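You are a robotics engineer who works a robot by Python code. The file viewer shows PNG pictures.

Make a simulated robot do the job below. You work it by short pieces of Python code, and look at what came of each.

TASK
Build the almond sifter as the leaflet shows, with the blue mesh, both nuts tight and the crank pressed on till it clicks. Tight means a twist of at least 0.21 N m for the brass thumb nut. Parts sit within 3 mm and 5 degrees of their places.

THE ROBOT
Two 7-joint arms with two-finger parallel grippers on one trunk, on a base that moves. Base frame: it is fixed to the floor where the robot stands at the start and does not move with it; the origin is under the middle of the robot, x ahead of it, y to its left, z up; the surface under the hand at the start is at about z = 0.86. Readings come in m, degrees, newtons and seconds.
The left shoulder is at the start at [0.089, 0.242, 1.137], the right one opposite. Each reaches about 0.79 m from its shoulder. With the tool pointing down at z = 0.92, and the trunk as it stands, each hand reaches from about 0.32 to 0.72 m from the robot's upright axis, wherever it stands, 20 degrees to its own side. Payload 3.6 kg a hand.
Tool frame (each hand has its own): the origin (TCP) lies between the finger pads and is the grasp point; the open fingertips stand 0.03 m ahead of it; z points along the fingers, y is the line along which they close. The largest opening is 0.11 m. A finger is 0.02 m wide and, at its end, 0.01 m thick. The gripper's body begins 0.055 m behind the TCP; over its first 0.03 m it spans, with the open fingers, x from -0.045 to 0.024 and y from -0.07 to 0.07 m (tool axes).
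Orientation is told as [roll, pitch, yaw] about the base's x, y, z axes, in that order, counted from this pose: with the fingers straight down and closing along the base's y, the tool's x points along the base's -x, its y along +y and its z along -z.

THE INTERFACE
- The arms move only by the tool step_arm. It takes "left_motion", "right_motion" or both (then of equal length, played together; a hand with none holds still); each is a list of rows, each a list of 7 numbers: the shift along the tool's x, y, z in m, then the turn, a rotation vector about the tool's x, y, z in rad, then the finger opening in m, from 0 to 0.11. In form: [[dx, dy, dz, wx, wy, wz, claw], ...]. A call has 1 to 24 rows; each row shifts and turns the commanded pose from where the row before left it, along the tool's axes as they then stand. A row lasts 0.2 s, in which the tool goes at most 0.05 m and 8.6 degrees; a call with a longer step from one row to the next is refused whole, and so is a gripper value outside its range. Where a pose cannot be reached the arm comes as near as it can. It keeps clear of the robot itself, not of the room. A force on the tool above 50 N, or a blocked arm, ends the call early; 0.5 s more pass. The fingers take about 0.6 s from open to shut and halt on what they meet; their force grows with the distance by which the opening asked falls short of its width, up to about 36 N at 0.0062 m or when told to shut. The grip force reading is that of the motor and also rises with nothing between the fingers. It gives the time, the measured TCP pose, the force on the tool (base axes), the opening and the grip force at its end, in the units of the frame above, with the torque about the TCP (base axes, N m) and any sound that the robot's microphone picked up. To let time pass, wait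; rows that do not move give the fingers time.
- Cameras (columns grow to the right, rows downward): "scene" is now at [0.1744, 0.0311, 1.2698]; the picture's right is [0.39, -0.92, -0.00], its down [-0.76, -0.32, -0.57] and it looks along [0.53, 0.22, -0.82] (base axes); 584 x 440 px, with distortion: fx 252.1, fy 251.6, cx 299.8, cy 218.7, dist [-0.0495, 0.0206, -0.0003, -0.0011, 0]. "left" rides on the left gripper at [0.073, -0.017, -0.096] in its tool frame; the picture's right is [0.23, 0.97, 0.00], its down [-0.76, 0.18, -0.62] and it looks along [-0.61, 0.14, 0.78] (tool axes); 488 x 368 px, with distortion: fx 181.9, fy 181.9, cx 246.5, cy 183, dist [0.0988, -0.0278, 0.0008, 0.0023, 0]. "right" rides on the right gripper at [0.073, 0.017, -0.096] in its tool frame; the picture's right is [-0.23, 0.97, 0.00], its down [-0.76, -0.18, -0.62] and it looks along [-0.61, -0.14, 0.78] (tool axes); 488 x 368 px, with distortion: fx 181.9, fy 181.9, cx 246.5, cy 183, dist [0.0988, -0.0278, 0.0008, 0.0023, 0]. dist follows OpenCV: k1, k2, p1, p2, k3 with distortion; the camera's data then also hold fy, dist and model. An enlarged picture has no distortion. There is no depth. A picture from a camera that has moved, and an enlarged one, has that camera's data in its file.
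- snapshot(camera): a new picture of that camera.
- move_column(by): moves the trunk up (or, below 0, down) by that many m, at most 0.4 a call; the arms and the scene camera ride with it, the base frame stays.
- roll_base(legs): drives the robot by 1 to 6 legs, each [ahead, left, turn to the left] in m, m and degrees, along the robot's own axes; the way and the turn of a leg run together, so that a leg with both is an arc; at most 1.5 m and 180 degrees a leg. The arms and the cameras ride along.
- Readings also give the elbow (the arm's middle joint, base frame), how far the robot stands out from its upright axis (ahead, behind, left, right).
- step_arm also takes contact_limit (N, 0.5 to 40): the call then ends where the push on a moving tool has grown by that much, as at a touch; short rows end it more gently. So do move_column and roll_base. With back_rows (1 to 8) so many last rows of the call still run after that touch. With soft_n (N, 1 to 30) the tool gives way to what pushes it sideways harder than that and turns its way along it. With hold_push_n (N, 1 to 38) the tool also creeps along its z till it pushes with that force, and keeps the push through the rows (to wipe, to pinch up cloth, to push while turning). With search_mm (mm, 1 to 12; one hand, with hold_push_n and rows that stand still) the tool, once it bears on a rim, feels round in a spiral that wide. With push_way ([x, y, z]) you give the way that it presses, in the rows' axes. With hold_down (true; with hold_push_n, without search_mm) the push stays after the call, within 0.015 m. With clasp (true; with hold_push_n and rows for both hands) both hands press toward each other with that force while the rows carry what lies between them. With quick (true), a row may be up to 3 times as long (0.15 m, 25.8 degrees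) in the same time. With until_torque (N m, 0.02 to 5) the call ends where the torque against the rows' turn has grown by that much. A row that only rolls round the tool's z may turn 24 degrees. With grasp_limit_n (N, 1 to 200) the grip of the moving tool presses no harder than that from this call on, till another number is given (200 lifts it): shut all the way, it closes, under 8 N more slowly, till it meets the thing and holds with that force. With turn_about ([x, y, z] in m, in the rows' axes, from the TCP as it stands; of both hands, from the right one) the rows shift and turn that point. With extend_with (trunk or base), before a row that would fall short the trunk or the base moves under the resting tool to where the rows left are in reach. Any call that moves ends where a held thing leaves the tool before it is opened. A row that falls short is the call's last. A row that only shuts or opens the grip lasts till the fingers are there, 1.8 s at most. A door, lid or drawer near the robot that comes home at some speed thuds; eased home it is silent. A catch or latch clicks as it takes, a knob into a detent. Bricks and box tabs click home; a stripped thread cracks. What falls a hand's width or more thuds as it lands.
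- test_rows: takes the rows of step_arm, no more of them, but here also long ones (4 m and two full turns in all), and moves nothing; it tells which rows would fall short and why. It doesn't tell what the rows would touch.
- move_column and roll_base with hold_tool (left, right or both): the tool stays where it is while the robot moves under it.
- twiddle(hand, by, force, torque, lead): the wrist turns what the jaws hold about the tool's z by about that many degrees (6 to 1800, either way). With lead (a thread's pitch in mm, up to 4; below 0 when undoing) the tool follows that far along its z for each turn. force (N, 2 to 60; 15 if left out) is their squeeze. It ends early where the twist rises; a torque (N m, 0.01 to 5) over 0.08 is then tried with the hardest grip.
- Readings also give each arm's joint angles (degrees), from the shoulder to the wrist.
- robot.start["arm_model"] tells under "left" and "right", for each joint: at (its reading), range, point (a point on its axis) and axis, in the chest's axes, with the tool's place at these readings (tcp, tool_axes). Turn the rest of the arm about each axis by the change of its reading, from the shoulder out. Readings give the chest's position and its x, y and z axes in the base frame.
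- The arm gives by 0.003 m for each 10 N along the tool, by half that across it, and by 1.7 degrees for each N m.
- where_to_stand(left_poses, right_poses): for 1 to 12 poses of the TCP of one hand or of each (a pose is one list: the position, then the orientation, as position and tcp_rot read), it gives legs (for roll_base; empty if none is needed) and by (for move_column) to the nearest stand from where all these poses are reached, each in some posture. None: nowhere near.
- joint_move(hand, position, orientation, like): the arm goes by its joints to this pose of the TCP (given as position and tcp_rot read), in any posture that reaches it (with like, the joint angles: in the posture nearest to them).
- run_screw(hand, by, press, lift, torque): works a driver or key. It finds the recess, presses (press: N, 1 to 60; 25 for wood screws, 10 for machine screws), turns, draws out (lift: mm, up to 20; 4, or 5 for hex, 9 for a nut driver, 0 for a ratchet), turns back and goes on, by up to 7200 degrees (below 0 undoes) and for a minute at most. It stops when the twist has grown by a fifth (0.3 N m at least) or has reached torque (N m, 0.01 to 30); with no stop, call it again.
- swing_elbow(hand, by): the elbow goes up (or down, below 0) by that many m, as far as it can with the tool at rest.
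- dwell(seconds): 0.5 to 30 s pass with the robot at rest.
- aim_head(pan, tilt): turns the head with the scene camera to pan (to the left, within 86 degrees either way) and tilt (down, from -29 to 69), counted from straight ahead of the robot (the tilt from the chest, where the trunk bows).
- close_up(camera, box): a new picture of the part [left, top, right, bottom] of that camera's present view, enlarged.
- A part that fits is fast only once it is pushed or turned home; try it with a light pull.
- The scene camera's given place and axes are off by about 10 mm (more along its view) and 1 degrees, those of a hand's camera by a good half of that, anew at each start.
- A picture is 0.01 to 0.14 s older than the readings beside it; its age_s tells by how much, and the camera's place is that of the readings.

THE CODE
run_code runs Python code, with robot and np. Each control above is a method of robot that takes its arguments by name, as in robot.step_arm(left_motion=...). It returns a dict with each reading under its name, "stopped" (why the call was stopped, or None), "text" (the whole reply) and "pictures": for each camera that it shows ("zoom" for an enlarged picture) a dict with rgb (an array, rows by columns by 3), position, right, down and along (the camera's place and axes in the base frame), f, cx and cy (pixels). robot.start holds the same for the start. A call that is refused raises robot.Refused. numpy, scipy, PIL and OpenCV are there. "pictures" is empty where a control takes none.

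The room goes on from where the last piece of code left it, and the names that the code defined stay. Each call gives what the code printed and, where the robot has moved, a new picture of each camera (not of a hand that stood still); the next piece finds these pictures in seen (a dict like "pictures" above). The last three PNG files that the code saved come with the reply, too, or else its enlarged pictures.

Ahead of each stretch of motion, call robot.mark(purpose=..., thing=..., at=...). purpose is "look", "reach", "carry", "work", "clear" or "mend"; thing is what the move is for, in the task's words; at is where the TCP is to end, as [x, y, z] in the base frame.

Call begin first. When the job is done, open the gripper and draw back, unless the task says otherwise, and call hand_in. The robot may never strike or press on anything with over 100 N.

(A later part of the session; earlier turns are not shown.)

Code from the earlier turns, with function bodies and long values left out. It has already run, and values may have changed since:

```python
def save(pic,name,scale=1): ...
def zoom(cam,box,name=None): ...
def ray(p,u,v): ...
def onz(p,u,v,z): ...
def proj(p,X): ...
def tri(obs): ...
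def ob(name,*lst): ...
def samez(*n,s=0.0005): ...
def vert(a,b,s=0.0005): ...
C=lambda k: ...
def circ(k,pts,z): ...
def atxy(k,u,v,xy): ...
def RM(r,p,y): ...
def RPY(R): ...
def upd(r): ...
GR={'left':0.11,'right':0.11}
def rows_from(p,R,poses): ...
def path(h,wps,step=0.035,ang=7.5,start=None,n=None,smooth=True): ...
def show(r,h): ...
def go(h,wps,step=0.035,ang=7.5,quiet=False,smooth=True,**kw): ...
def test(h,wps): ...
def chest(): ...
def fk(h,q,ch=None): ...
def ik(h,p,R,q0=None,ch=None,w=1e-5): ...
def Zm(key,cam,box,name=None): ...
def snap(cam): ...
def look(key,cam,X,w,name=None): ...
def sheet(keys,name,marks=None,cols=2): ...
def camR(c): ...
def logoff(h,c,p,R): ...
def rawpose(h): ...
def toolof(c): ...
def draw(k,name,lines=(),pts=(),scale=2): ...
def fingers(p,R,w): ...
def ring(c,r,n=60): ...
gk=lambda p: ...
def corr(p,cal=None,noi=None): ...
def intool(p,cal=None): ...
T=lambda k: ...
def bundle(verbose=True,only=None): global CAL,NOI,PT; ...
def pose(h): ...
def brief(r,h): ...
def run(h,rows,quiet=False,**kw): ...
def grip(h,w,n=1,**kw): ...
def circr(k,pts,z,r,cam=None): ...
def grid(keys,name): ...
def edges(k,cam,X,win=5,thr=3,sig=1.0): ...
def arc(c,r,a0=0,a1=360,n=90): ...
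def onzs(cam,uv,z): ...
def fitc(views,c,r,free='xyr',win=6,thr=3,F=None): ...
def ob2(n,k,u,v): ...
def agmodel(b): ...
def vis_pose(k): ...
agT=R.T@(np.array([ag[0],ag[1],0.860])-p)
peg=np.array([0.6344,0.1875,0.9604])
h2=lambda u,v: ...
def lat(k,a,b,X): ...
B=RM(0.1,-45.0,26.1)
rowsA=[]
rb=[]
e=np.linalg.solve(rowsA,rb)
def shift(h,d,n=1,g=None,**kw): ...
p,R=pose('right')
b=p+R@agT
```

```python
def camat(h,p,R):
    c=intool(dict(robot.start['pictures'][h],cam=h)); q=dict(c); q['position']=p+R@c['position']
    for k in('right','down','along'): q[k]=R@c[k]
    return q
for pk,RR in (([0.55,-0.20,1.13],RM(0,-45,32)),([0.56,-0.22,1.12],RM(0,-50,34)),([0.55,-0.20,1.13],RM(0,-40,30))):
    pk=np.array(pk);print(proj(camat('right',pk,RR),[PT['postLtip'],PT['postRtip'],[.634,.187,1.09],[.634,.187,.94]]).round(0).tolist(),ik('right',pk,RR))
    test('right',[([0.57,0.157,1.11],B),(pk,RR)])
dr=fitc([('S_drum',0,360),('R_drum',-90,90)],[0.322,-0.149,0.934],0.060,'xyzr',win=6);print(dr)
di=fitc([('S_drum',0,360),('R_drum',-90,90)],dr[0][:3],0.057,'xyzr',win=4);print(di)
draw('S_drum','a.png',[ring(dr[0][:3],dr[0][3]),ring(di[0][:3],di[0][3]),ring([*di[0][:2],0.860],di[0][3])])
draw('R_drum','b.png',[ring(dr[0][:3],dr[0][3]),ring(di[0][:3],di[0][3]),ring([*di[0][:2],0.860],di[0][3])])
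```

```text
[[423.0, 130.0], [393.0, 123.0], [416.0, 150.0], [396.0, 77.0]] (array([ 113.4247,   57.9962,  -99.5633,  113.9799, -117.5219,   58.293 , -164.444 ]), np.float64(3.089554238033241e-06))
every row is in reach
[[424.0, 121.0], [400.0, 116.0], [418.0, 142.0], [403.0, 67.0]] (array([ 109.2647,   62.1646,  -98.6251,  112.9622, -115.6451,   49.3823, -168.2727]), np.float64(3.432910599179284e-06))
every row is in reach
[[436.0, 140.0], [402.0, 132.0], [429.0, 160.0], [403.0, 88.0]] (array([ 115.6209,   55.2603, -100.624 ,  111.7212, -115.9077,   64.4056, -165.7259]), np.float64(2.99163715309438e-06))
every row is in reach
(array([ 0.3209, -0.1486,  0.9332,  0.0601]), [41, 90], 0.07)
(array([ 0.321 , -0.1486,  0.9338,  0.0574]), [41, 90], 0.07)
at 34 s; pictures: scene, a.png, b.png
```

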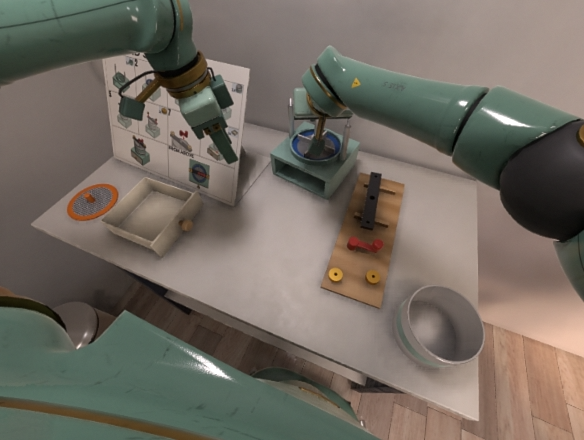

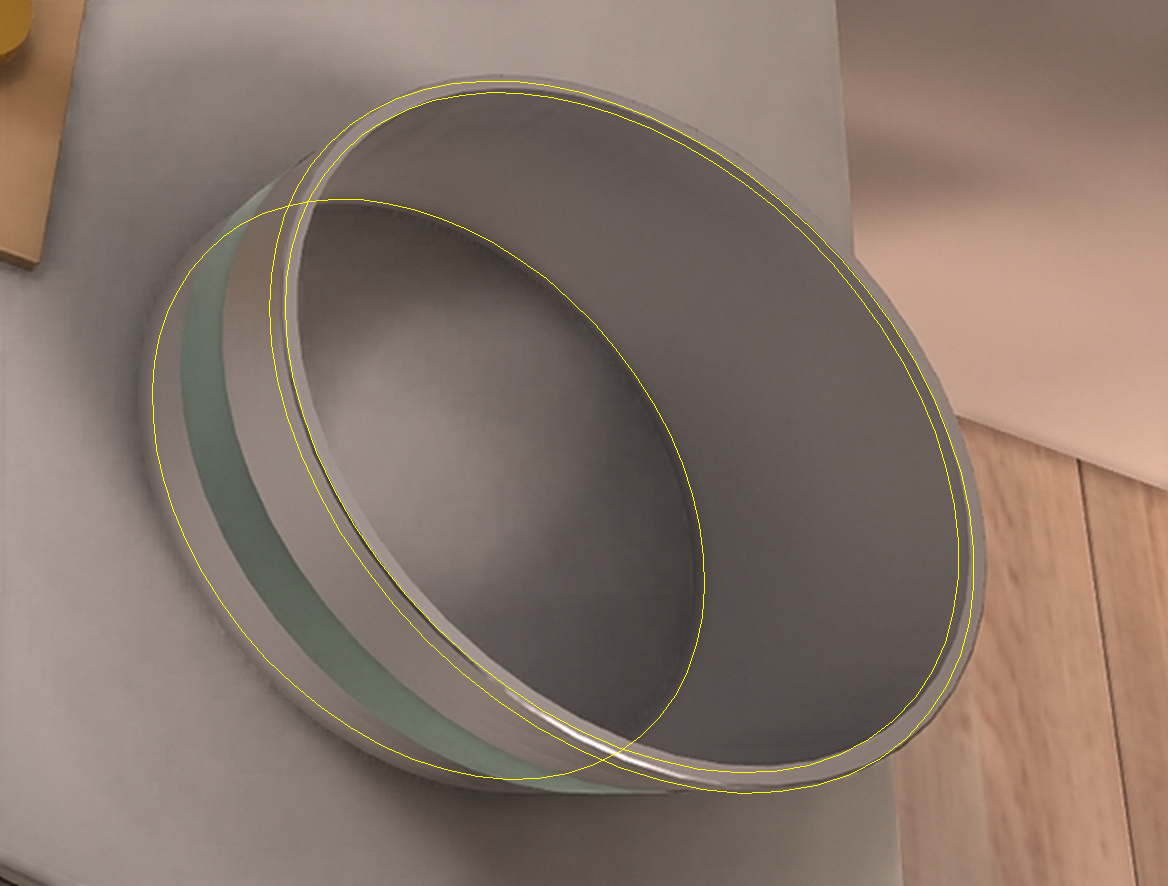

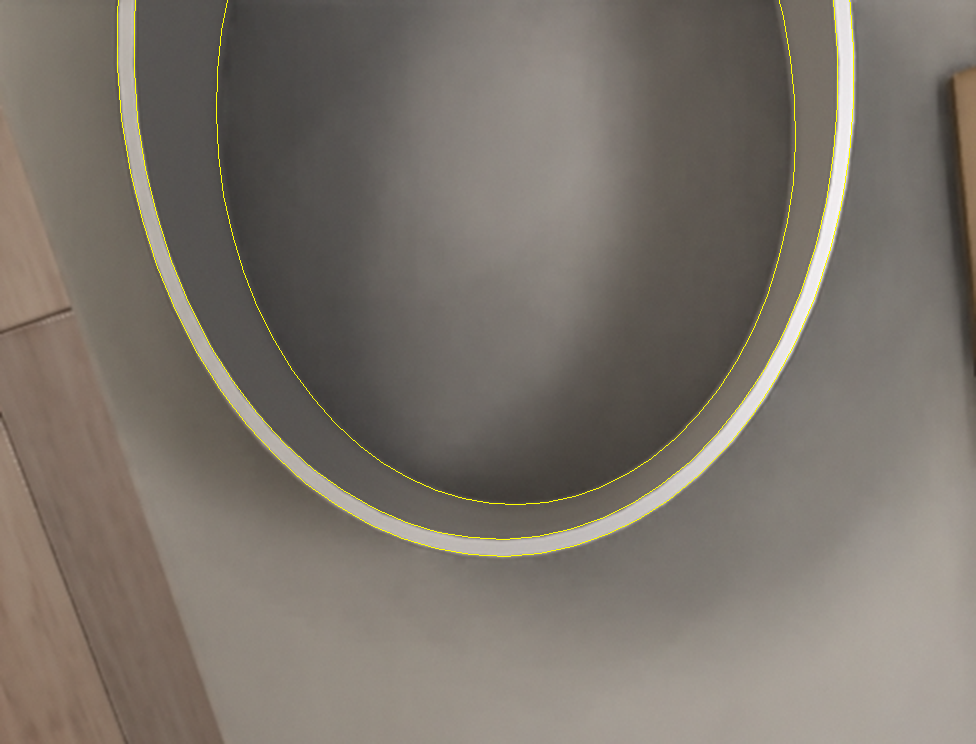

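```python
robot.mark(purpose='clear',thing='agitator',at=[0.55,-0.20,1.13])
grip('right',0.03,quiet=True)
p,R=pose('right')
r=go('right',[(p-0.06*R[:,2],None,None),([0.565,0.14,1.115],None,None),([0.55,-0.20,1.13],RM(0,-45,32),None)],step=0.035)
look('S17','scene',peg+[0,0,0.04],110,'a.png')
def u(a): return np.array([np.cos(np.radians(a)),np.sin(np.radians(a)),0])
dc=np.array([0.321,-0.1486,0.9365]); gp=dc+0.0584*u(150)
test('left',[([0.38,0.05,1.05],RM(0,0,-90)),(gp+[0,0,0.055],RM(0,0,-120)),(gp,RM(0,0,-120)),(gp+[0,0,0.06],RM(0,0,-120)),([0.45,0.05,1.14],RM(0,0,-90)),([0.579,0.167,1.15],RM(0,0,-70)),([0.579,0.167,1.015],RM(0,0,-70))])
```

```text
t: 37.8 | right_position: [0.5471, -0.2013, 1.1304] | right_tcp_rot: [0.2, -44.9, 31.6] | right_ft_force: [-0.7, -0.1, -0.2] | right_ft_torque: [0.04, -0.01, 0.0] | right_grip_width: 0.0301 | right_finger_force: 0.0 | right_joint angles: [118.1, 58.1, -105.2, 114.7, -115.7, 55.5, -162.5] | right_elbow: [0.2446, -0.492, 1.2707] | right joints allow a turn about the tool's z of: [360.0, -10.0]
every row is in reach
at 38 s; pictures: scene, right, a.png
```

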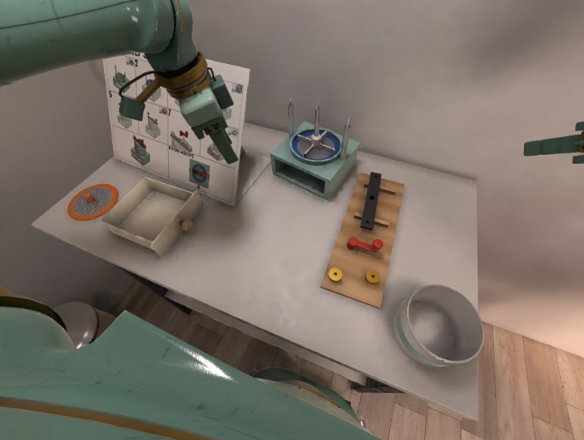

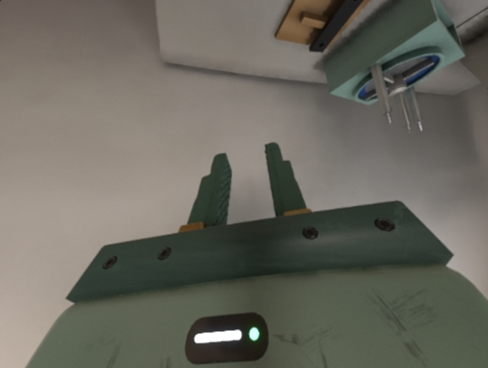

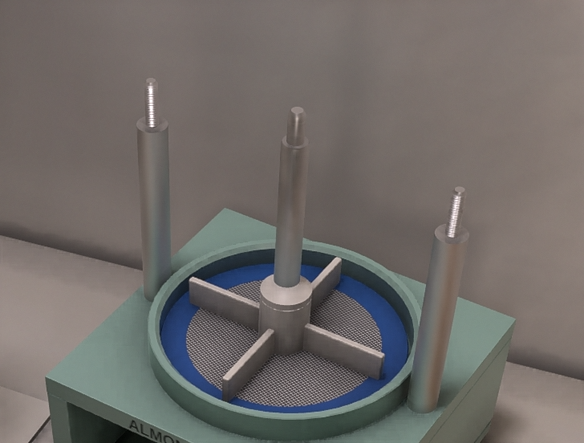

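```python
Zm('R17','right',[360,70,445,140]); draw('R17','b.png',[],[PT[n] for n in('postLtip','postRtip','postLsh','postRsh')])
robot.mark(purpose='reach',thing='drum',at=gp.round(4).tolist())
r=go('left',[([0.38,0.05,1.05],RM(0,0,-90),0.035),(gp+[0,0,0.052],RM(0,0,-120),0.03)],step=0.04)
p,R=pose('left');print(p,RPY(R))
look('L18','left',dc,330); look('S18','scene',dc,130)
x=fitc(['L18'],dc,0.060,'xyz',win=6);print(x)
draw('L18','a.png',[ring(x[0][:3],0.06),ring(x[0][:3],0.057),ring([*x[0][:2],0.86],0.057)]+fingers(p,R,0.03))
```

```text
t: 41.4 | left_position: [0.2699, -0.1218, 0.9891] | left_tcp_rot: [0.3, 0.2, -120.1] | left_ft_force: [-0.9, -0.3, 0.9] | left_ft_torque: [-0.02, 0.0, 0.0] | left_grip_width: 0.0301 | left_finger_force: 0.1 | left_joint angles: [94.4, -11.6, -93.8, 103.5, 120.1, -106.3, 29.0] | left_elbow: [0.3643, 0.1507, 1.1919] | left joints allow a turn about the tool's z of: [230.0, -60.0]
[ 0.2699 -0.1224  0.9887] [   0.234     0.2009 -119.9923]
(array([ 0.3226, -0.1508,  0.9349,  0.06  ]), [68], 0.22)
at 41 s; pictures: scene, left, b.png, a.png
```

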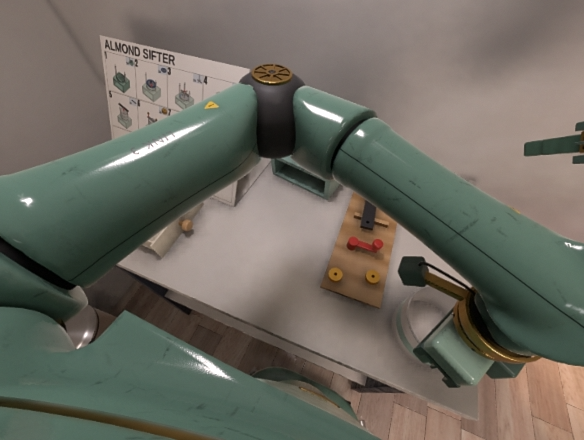

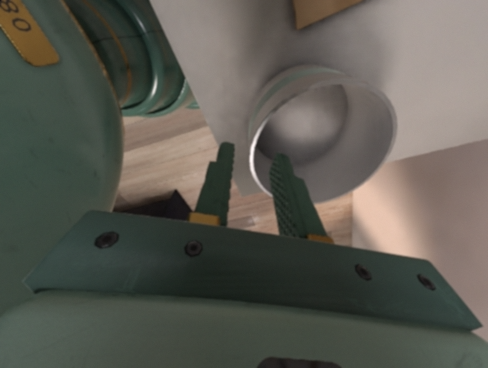

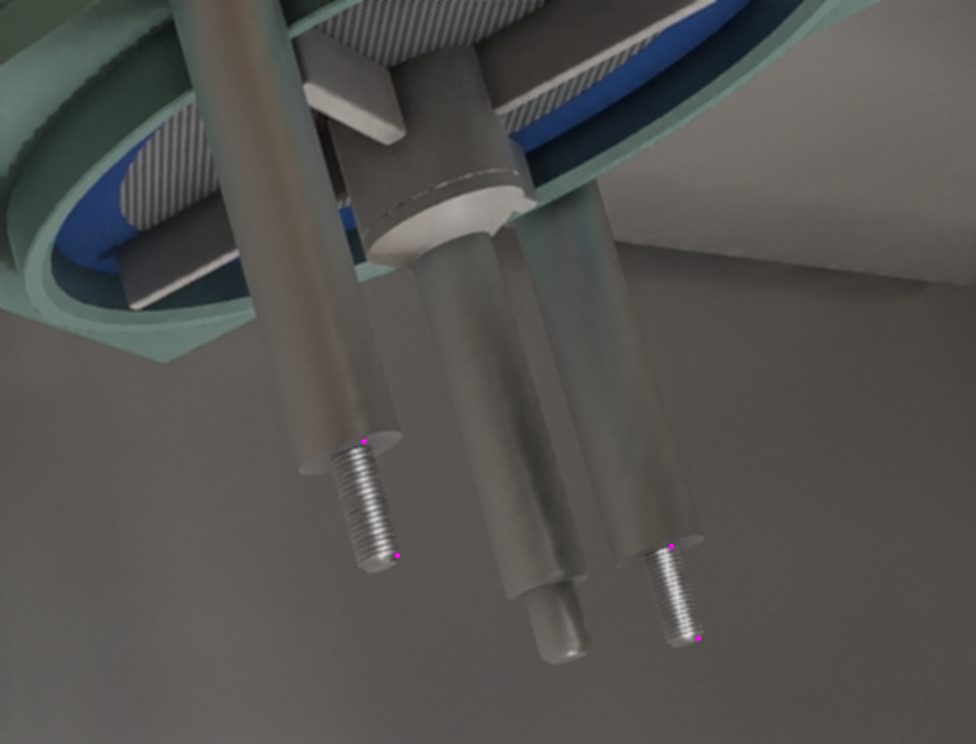

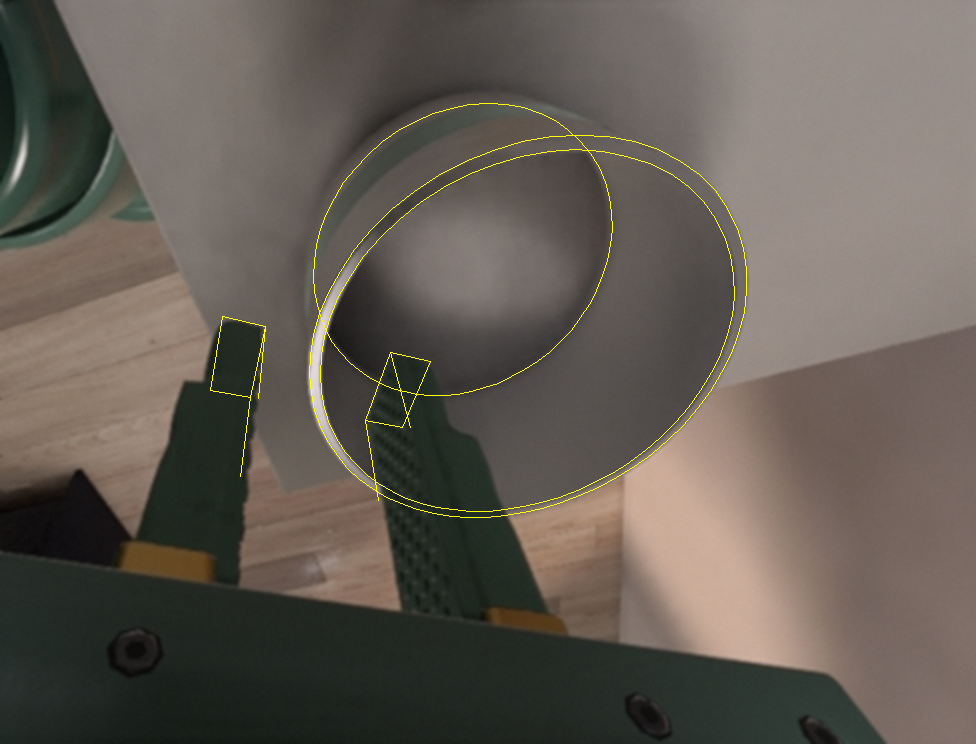

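```python
for n,uu,v in (('postRsh',351,453),('postRtip',379,567),('postLsh',660,550),('postLtip',685,643),('BLtop',164,362),('shtip',565,658),('shsh',546,588)): ob2(n,'R17',uu,v)
for n,uu,v in (('postRsh',451.5,233),('postRtip',459.5,190),('postLsh',152.5,124.5),('postLtip',151.5,81),('shtip',297,110.5),('shsh',294.5,141.5),('BLtop',225,208),('BRtop',516,319),('FLtop',45,378)): ob(n,('S17',uu,v))
pv,_=vis_pose('L18'); dc=x[0][:3]+(p-pv); gp=dc+0.0584*u(150)
r=go('left',[(gp,RM(0,0,-120),0.02)],step=0.018)
p,R=pose('left');print(p,RPY(R))
look('L19','left',dc,330)
x=fitc(['L19'],[0,0.0584,0],0.060,'xyz',win=6,F=T);print(x)
draw('L19','a.png',[ring(p+R@x[0][:3],0.06),ring(p+R@x[0][:3],0.057)]+fingers(p,R,0.02))
```

```text
t: 43.0 | left_position: [0.2715, -0.1196, 0.9354] | left_tcp_rot: [-0.2, 0.1, -120.0] | left_ft_force: [0.8, -0.3, -0.4] | left_ft_torque: [-0.01, -0.01, -0.03] | left_grip_width: 0.0195 | left_finger_force: 0.1 | left_joint angles: [86.6, -10.8, -98.2, 101.8, 111.4, -104.4, 26.4] | left_elbow: [0.3621, 0.1525, 1.1511] | left joints allow a turn about the tool's z of: [220.0, -80.0]
[ 0.2717 -0.1197  0.935 ] [  -0.1366    0.0892 -120.063 ]
(array([-0.0021,  0.0595, -0.0003,  0.06  ]), [46], 0.25)
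at 43 s; pictures: scene, left, a.png
```

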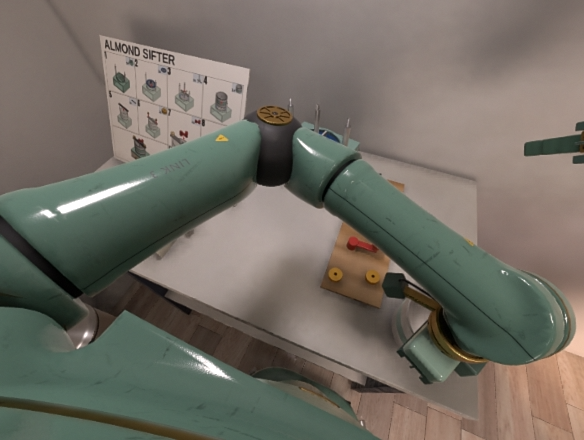

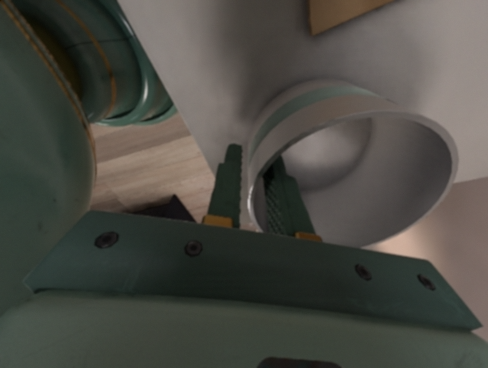

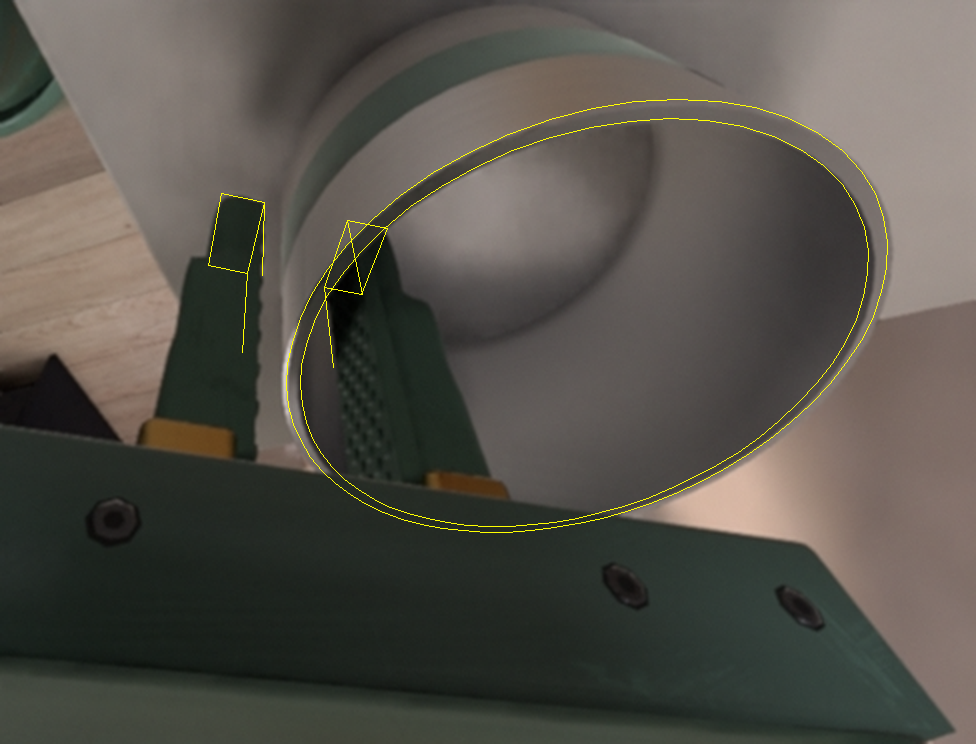

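```python
r=grip('left',0.0,grasp_limit_n=200)
look('L20','left',dc,330)
assert r['left_finger_force']>10
sc=np.array([0.6338,0.1872,0]); tg=sc+0.0584*u(200)
robot.mark(purpose='carry',thing='drum',at=[round(tg[0],4),round(tg[1],4),1.013])
p,R=pose('left')
r=go('left',[(p+[0.004,0.006,0.05],None,None),([0.44,0.06,1.135],RM(0,0,-90),None),([tg[0],tg[1],1.143],RM(0,0,-70),None)],step=0.03)
p,R=pose('left');print(p,RPY(R))
dT=np.array([0,0.0584,0.])
look('L21','left',p+R@dT,330);look('S21','scene',p+R@dT-[0,0,0.06],130);look('R21','right',p+R@dT-[0,0,0.06],130)
def drm(c): return [ring(c,0.06),ring(c,0.057),ring(c-np.array([0,0,0.076]),0.06)]
for k,n in (('L21','a'),('S21','b'),('R21','c')): draw(k,n+'.png',drm(p+R@dT))
```

```text
t: 44.1 | left_position: [0.2704, -0.1188, 0.9354] | left_tcp_rot: [-0.2, 0.0, -120.2] | left_ft_force: [-0.5, -0.3, 0.3] | left_mean force: [-0.04, -0.23, -0.06] | left_ft_torque: [0.0, 0.02, 0.0] | left_grip_width: 0.0034 | left_finger_force: 36.3 | left_joint angles: [86.6, -10.7, -98.1, 101.9, 111.5, -104.4, 26.4] | left_elbow: [0.3622, 0.1552, 1.1504] | left joints allow a turn about the tool's z of: [220.0, -80.0]
t: 48.3 | left_position: [0.5796, 0.1675, 1.1428] | left_tcp_rot: [-0.5, 0.2, -70.0] | left_ft_force: [0.0, -0.5, -1.9] | left_ft_torque: [-0.04, 0.06, 0.01] | left_grip_width: 0.0034 | left_finger_force: 36.0 | left_joint angles: [110.9, 23.8, -90.4, 66.2, 143.4, -124.6, 16.8] | left_elbow: [0.3543, 0.3401, 1.2813] | left joints allow a turn about the tool's z of: [210.0, -180.0]
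[0.5794 0.1674 1.1429] [ -0.4818   0.1533 -69.948 ]
at 48 s; pictures: scene, left, a.png, b.png, c.png
```

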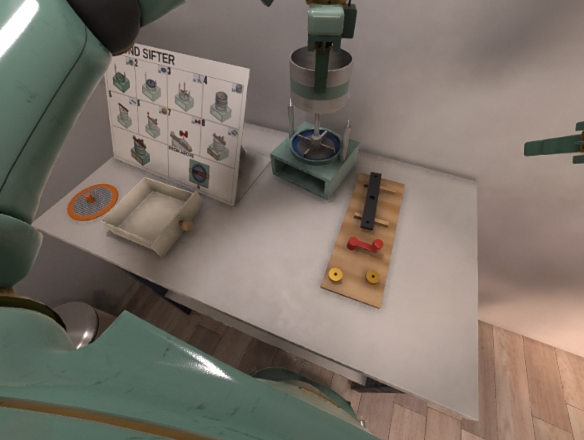

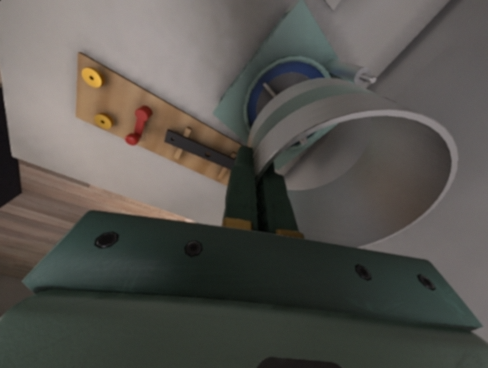

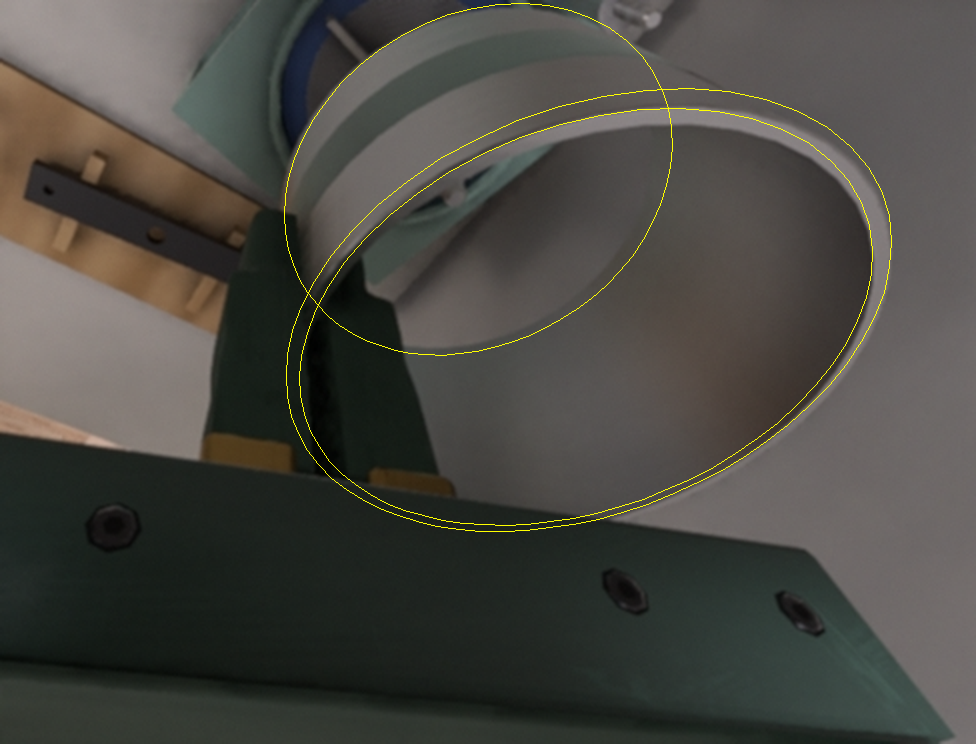

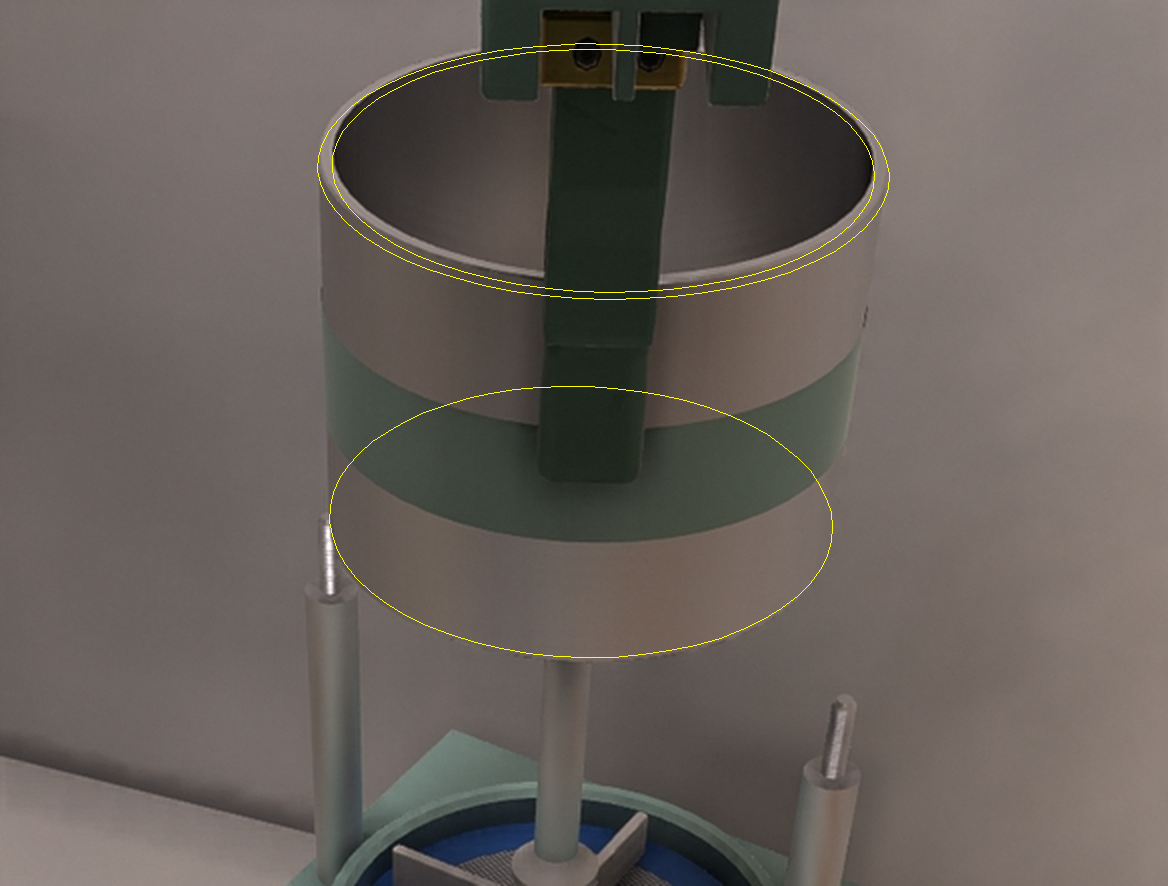

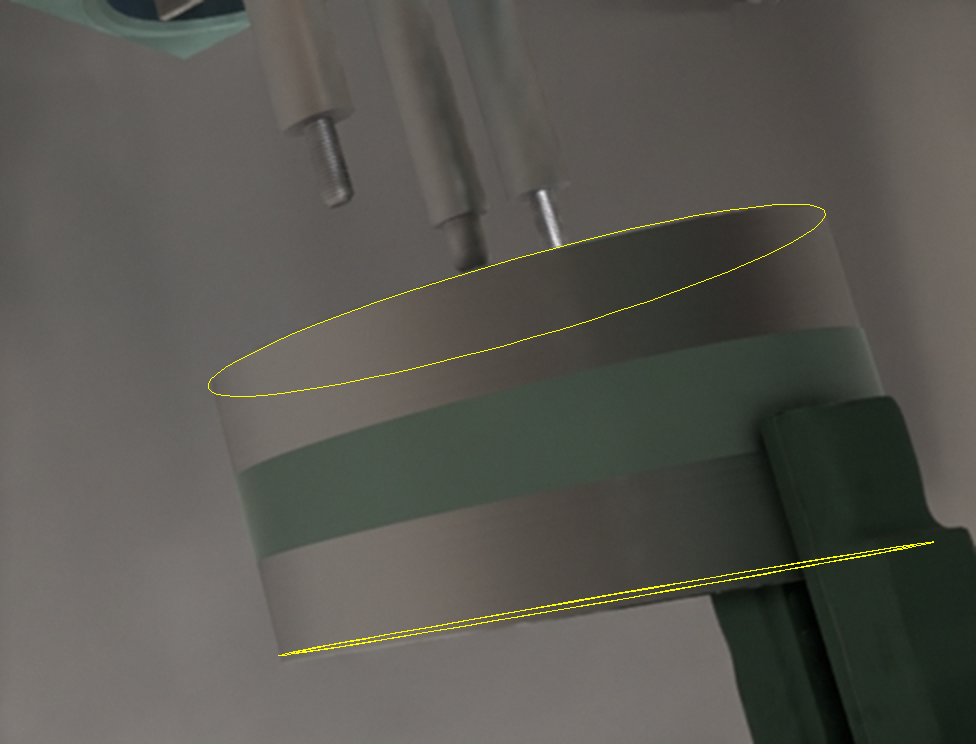

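```python
bundle(only=['postLsh','postRsh','postLtip','postRtip','shtip','shsh'])
print('ring',fitc(['S10','S17'],[0.6338,0.1872,0.9470],0.0656,'xy',win=4,thr=1.5))
r=go('left',[([tg[0],tg[1],1.029],RM(0.0,0,-70),None)],step=0.018,contact_limit=None) if False else go('left',[([tg[0],tg[1],1.029],RM(0.0,0,-70),None)],step=0.018)
p,R=pose('left');print(p,RPY(R))
dT=np.array([0,0.0584,-0.002])
def drm(c): return [ring(c,0.06),ring(c-np.array([0,0,0.078]),0.06)]
look('L22','left',p+R@dT-[0,0,0.05],330);look('S22','scene',p+R@dT-[0,0,0.05],100);look('R22','right',p+R@dT-[0,0,0.05],130)
for k,n in (('L22','a'),('S22','b'),('R22','c')): draw(k,n+'.png',drm(p+R@dT)+[ring([0.6338,0.1872,0.947],0.0656)],[PT[n] for n in('postLtip','postRtip','postLsh','postRsh')])
print(p+R@dT)
```

```text
cost 75.09356556015223
scene [ 0.07 -0.2  -0.12] [ 6.3 -6.  -4. ] +- [0.11 0.1  0.09] [1.1 1.1 1. ]
left [0.16 0.23 0.06] [-5.1 -1.3  4.1] +- [0.11 0.1  0.1 ] [0.5 0.4 0.9]
right [ 0.29 -0.05 -0.05] [-0.8  0.2 -4.7] +- [0.12 0.12 0.1 ] [0.4 0.4 0.8]
hub [0.4359 0.0257 0.8894] +- [0.6 0.6 0.9] {'L_board': [-2.4, 1.6]}
postRtip [0.6204 0.1143 1.045 ] +- [0.8 0.5 0.7] {'R_base': [-0.6, 2.1]}
postRsh [0.6204 0.1145 1.0252] +- [0.8 0.5 0.7] {}
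agtip [ 0.6695 -0.1389  0.9745] +- [0.8 0.7 0.8] {'S_agtip': [2.4, -0.6]}
bl4 [ 0.6194 -0.1552  0.8726] +- [0.7 0.7 0.9] {'L_ag': [-1.2, -2.9]}
drknob [0.3346 0.371  0.8887] +- [0.9 1.7 2.1] {'S_drawer': [2.3, 0.4]}
postLtip [0.6465 0.2598 1.045 ] +- [0.9 0.7 0.8] {}
postLsh [0.6463 0.26   1.0251] +- [0.9 0.6 0.8] {}
shtip [0.634  0.1887 1.0542] +- [0.9 0.9 0.8] {}
shsh [0.6339 0.1889 1.0406] +- [0.9 0.9 0.8] {}
[[-0.4, -0.4], [-0.5, 0.3], [0.6, -0.1], [-0.4, 1.1], [-0.6, 0.1], [0.3, -0.1], [0.3, 0.4]]
ring (array([0.6352, 0.188 , 0.947 , 0.0656]), [75, 74], 0.39)
t: 50.2 | left_position: [0.5795, 0.1679, 1.0277] | left_tcp_rot: [0.0, -0.2, -70.1] | left_ft_force: [1.2, -0.4, -1.4] | left_ft_torque: [-0.03, 0.08, 0.0] | left_grip_width: 0.0034 | left_finger_force: 36.1 | left_joint angles: [97.5, 26.8, -88.8, 72.9, 125.9, -111.0, 12.2] | left_elbow: [0.3561, 0.3556, 1.2126] | left joints allow a turn about the tool's z of: [210.0, -190.0]
[0.5798 0.1682 1.0276] [  0.0718  -0.2072 -70.0372]
[0.6346 0.1882 1.0297]
at 50 s; pictures: scene, left, a.png, b.png, c.png
```

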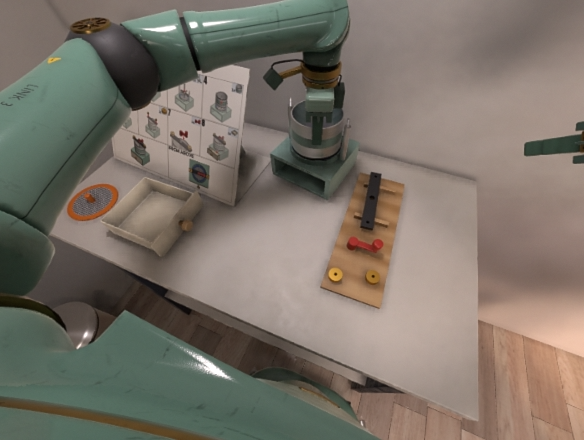

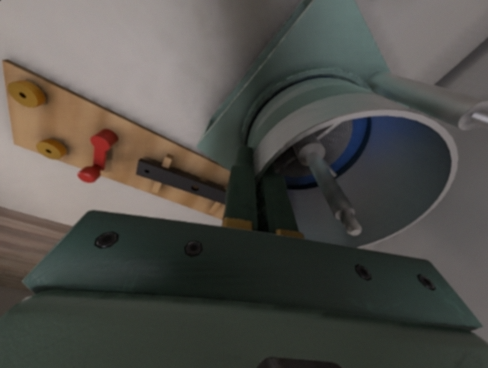

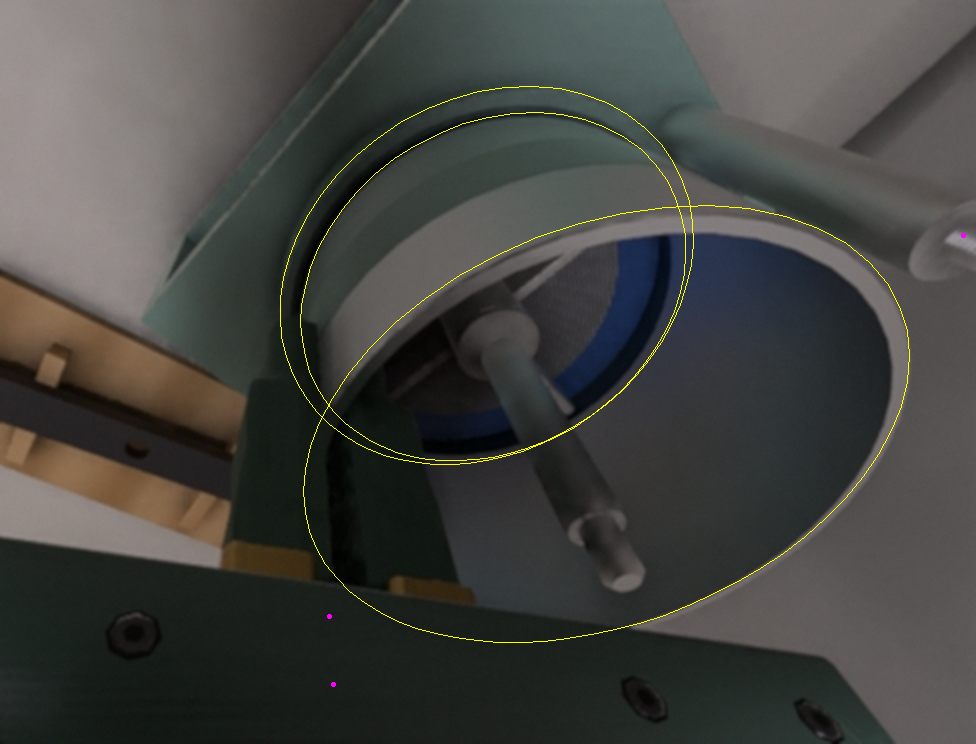

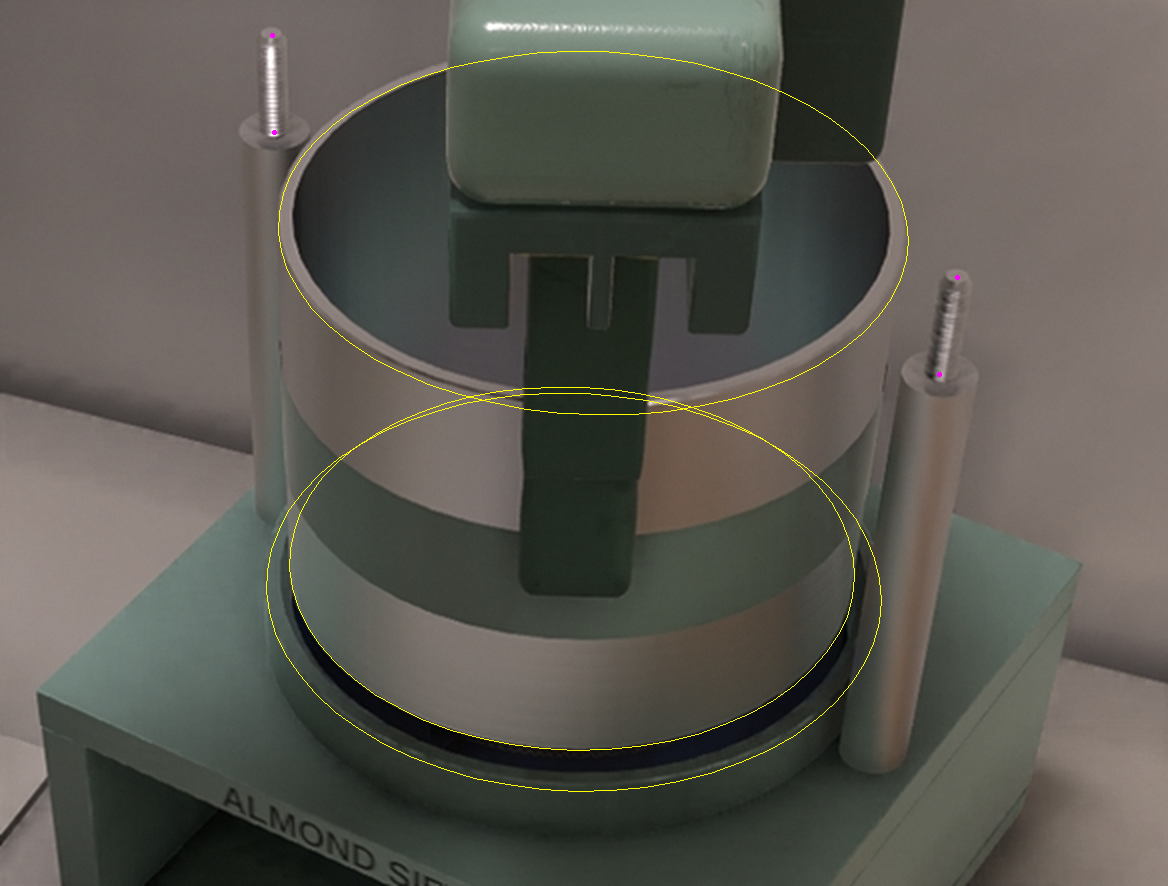

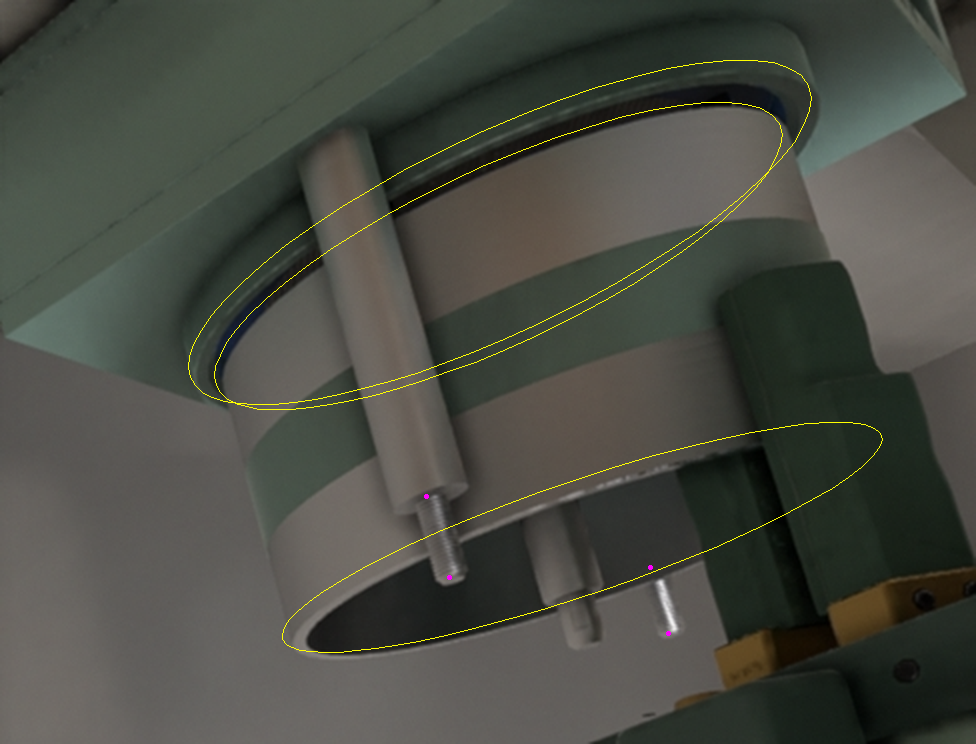

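```python
for k,a in (('S22',200),('R22',246),('L22',155)):
    d=fitc([(k,a-85,a+85)],[0.6346,0.1882,0.952],0.060,'xy',win=4,thr=1.5)
    g=fitc([(k,a-85,a+85)],[0.6338,0.1872,0.948],0.0612,'xy',win=3,thr=1.0)
    n=u(a-90)[:2]; print(k,d,g,'lateral',n,np.dot(d[0][:2]-g[0][:2],n))
print(fitc([('S22',115,285),('R22',160,330),('L22',70,240)],[0.6346,0.1882,0.952],0.060,'xyzr',win=4,thr=1.5))
print(fitc([('S22',115,285),('R22',160,330),('L22',70,240)],[0.6338,0.1872,0.948],0.0612,'xyzr',win=3,thr=1.0))
print('ring',fitc(['S10','S17'],[0.6338,0.1872,0.9482],0.0656,'xy',win=4,thr=1.5))
print(lat('R22',(186,330),(818,110),sc),lat('R22',(228,410),(800,160),sc))
```

```text
S22 (array([0.6346, 0.1887, 0.952 , 0.06  ]), [90], 0.11) (array([0.6339, 0.1874, 0.948 , 0.0612]), [86], 0.14) lateral [-0.342   0.9397] 0.0009569281691297666
R22 (array([0.6349, 0.1917, 0.952 , 0.06  ]), [84], 0.07) (array([0.6346, 0.1902, 0.948 , 0.0612]), [80], 0.25) lateral [-0.9135  0.4067] 0.000334021320778512
L22 (array([0.6346, 0.1872, 0.952 , 0.06  ]), [70], 0.11) (array([0.6333, 0.187 , 0.948 , 0.0612]), [76], 0.22) lateral [0.4226 0.9063] 0.0007044165385438479
(array([0.633 , 0.1874, 0.9538, 0.0593]), [86, 83, 73], 0.26)
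(array([0.6325, 0.1871, 0.9487, 0.0606]), [82, 71, 78], 0.23)
ring (array([0.6341, 0.1875, 0.9482, 0.0656]), [80, 74], 0.3)
(np.float64(0.0009526114697323075), array([-0.9095,  0.4157]), np.float64(0.12954883177045493)) (np.float64(0.000892959857705296), array([-0.9095,  0.4158]), np.float64(0.11970698620503836))
at 50 s; pictures: none, as the robot has not moved
```

```python
def shifts(h,ds,**kw):
    p,R=pose(h); return run(h,[[*map(float,R.T@np.array(d,float)),0,0,0,GR[h]] for d in ds],**kw)
r=shifts('left',[[-0.0002,-0.0008,-0.001],[0,0,-0.002]]+[[0,0,-0.003]]*6,contact_limit=6)
p,R=pose('left');print(p,RPY(R))
look('L23','left',p+R@dT-[0,0,0.05],330,'a.png');look('S23','scene',p+R@dT-[0,0,0.04],100,'b.png');look('R23','right',p+R@dT-[0,0,0.04],130,'c.png')
```

```text
t: 52.3 | left_position: [0.5791, 0.1672, 1.0145] | left_tcp_rot: [0.1, -0.1, -70.1] | left_ft_force: [-1.0, -0.1, -1.6] | left_ft_torque: [0.05, 0.08, 0.03] | left_grip_width: 0.0034 | left_finger_force: 36.2 | left_joint angles: [96.1, 26.5, -88.8, 72.6, 124.1, -109.8, 11.5] | left_elbow: [0.3587, 0.3548, 1.2053] | left joints allow a turn about the tool's z of: [210.0, -190.0] | stopped in row 8 (left hand): the force on the tool changed by as much as was asked; the commanded pose now lies on the row's line, as far along as the tool got
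[0.5796 0.1672 1.0144] [  0.1777  -0.112  -70.0019]
at 52 s; pictures: scene, left, a.png, b.png, c.png
```

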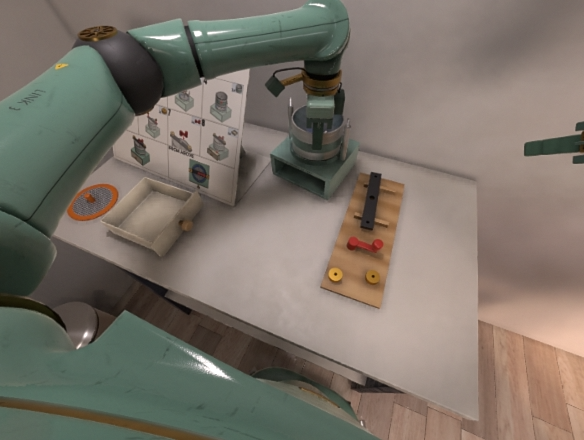

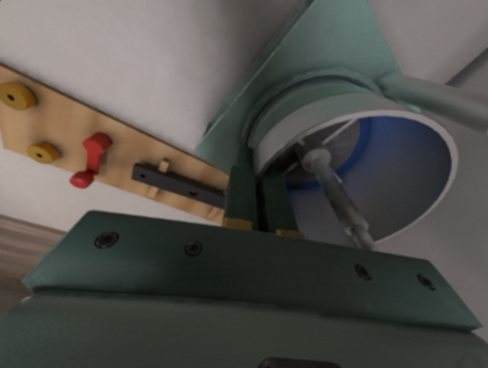

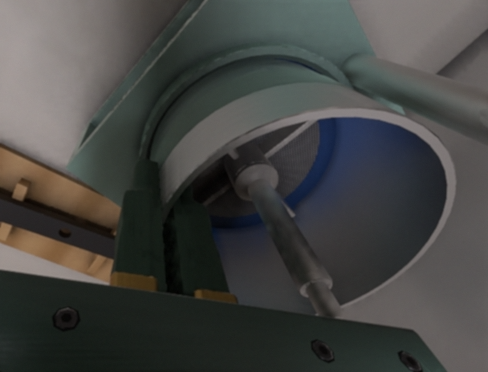

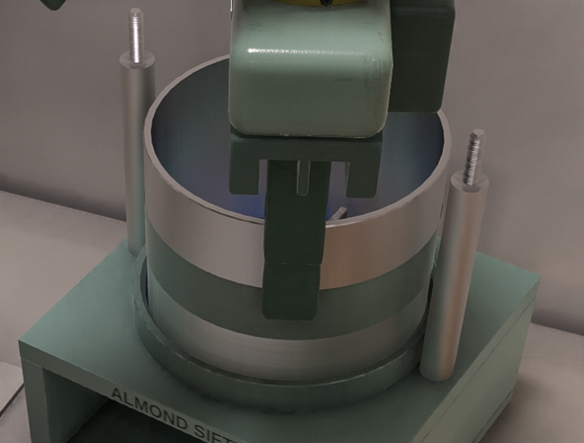

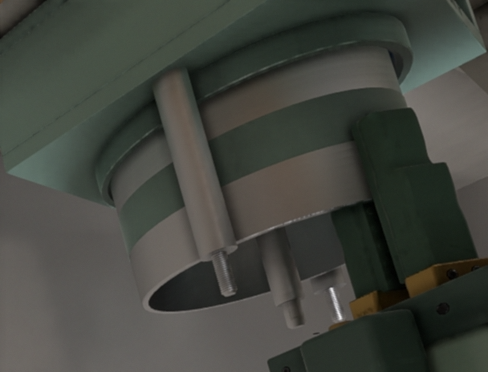

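```python
robot.mark(purpose='clear',thing='drum',at=[0.578,0.16,1.085])
grip('left',0.02,quiet=True)
p,R=pose('left')
r=go('left',[(p+[0,0,0.045],None,None),([0.574,0.155,1.085],None,None)],step=0.03,quiet=True)
bc=PT['barhole2'].copy(); d=PT['barhole2']-PT['barhole1']; by=np.degrees(np.arctan2(d[1],d[0])); print(bc,by,np.linalg.norm(d))
robot.mark(purpose='reach',thing='cross bar',at=[round(bc[0],4),round(bc[1],4),0.902])
r=go('left',[([0.563,0.04,1.07],RM(0,0,-15),0.045),([bc[0],bc[1]-0.002,1.0],RM(0,0,by),0.05),([bc[0],bc[1],0.935],RM(0,0,by),0.05)],step=0.035)
p,R=pose('left');print(p,RPY(R))
def barm(c,a,L=0.089,W=0.014,hs=0.074):
    c=np.array(c,float);e=u(a);n=u(a+90)
    return [np.array([c+e*i*L+n*j*W for i,j in((1,1),(1,-1),(-1,-1),(-1,1),(1,1))]),ring(c,0.007),ring(c+e*hs,0.004),ring(c-e*hs,0.004)]
Zm('L24','left',[110,0,400,219]);draw('L24','a.png',barm(bc,by)+fingers(p,R,0.05))
look('S24','scene',[0.634,0.187,1.0],100,'b.png')
```

```text
[0.5705 0.0177 0.8874] 6.044164581498719 0.07380033739482227
t: 57.2 | left_position: [0.57, 0.0186, 0.9339] | left_tcp_rot: [0.1, -0.4, 6.1] | left_ft_force: [-0.4, -0.8, 0.4] | left_ft_torque: [0.02, -0.01, -0.02] | left_grip_width: 0.0491 | left_finger_force: 0.0 | left_joint angles: [96.0, 1.8, -107.3, 55.6, 124.9, -89.2, 85.3] | left_elbow: [0.3782, 0.224, 1.1958] | left joints allow a turn about the tool's z of: [260.0, -100.0]
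[0.5705 0.0187 0.9337] [ 0.1757 -0.3545  6.1217]
at 57 s; pictures: scene, left, a.png, b.png
```

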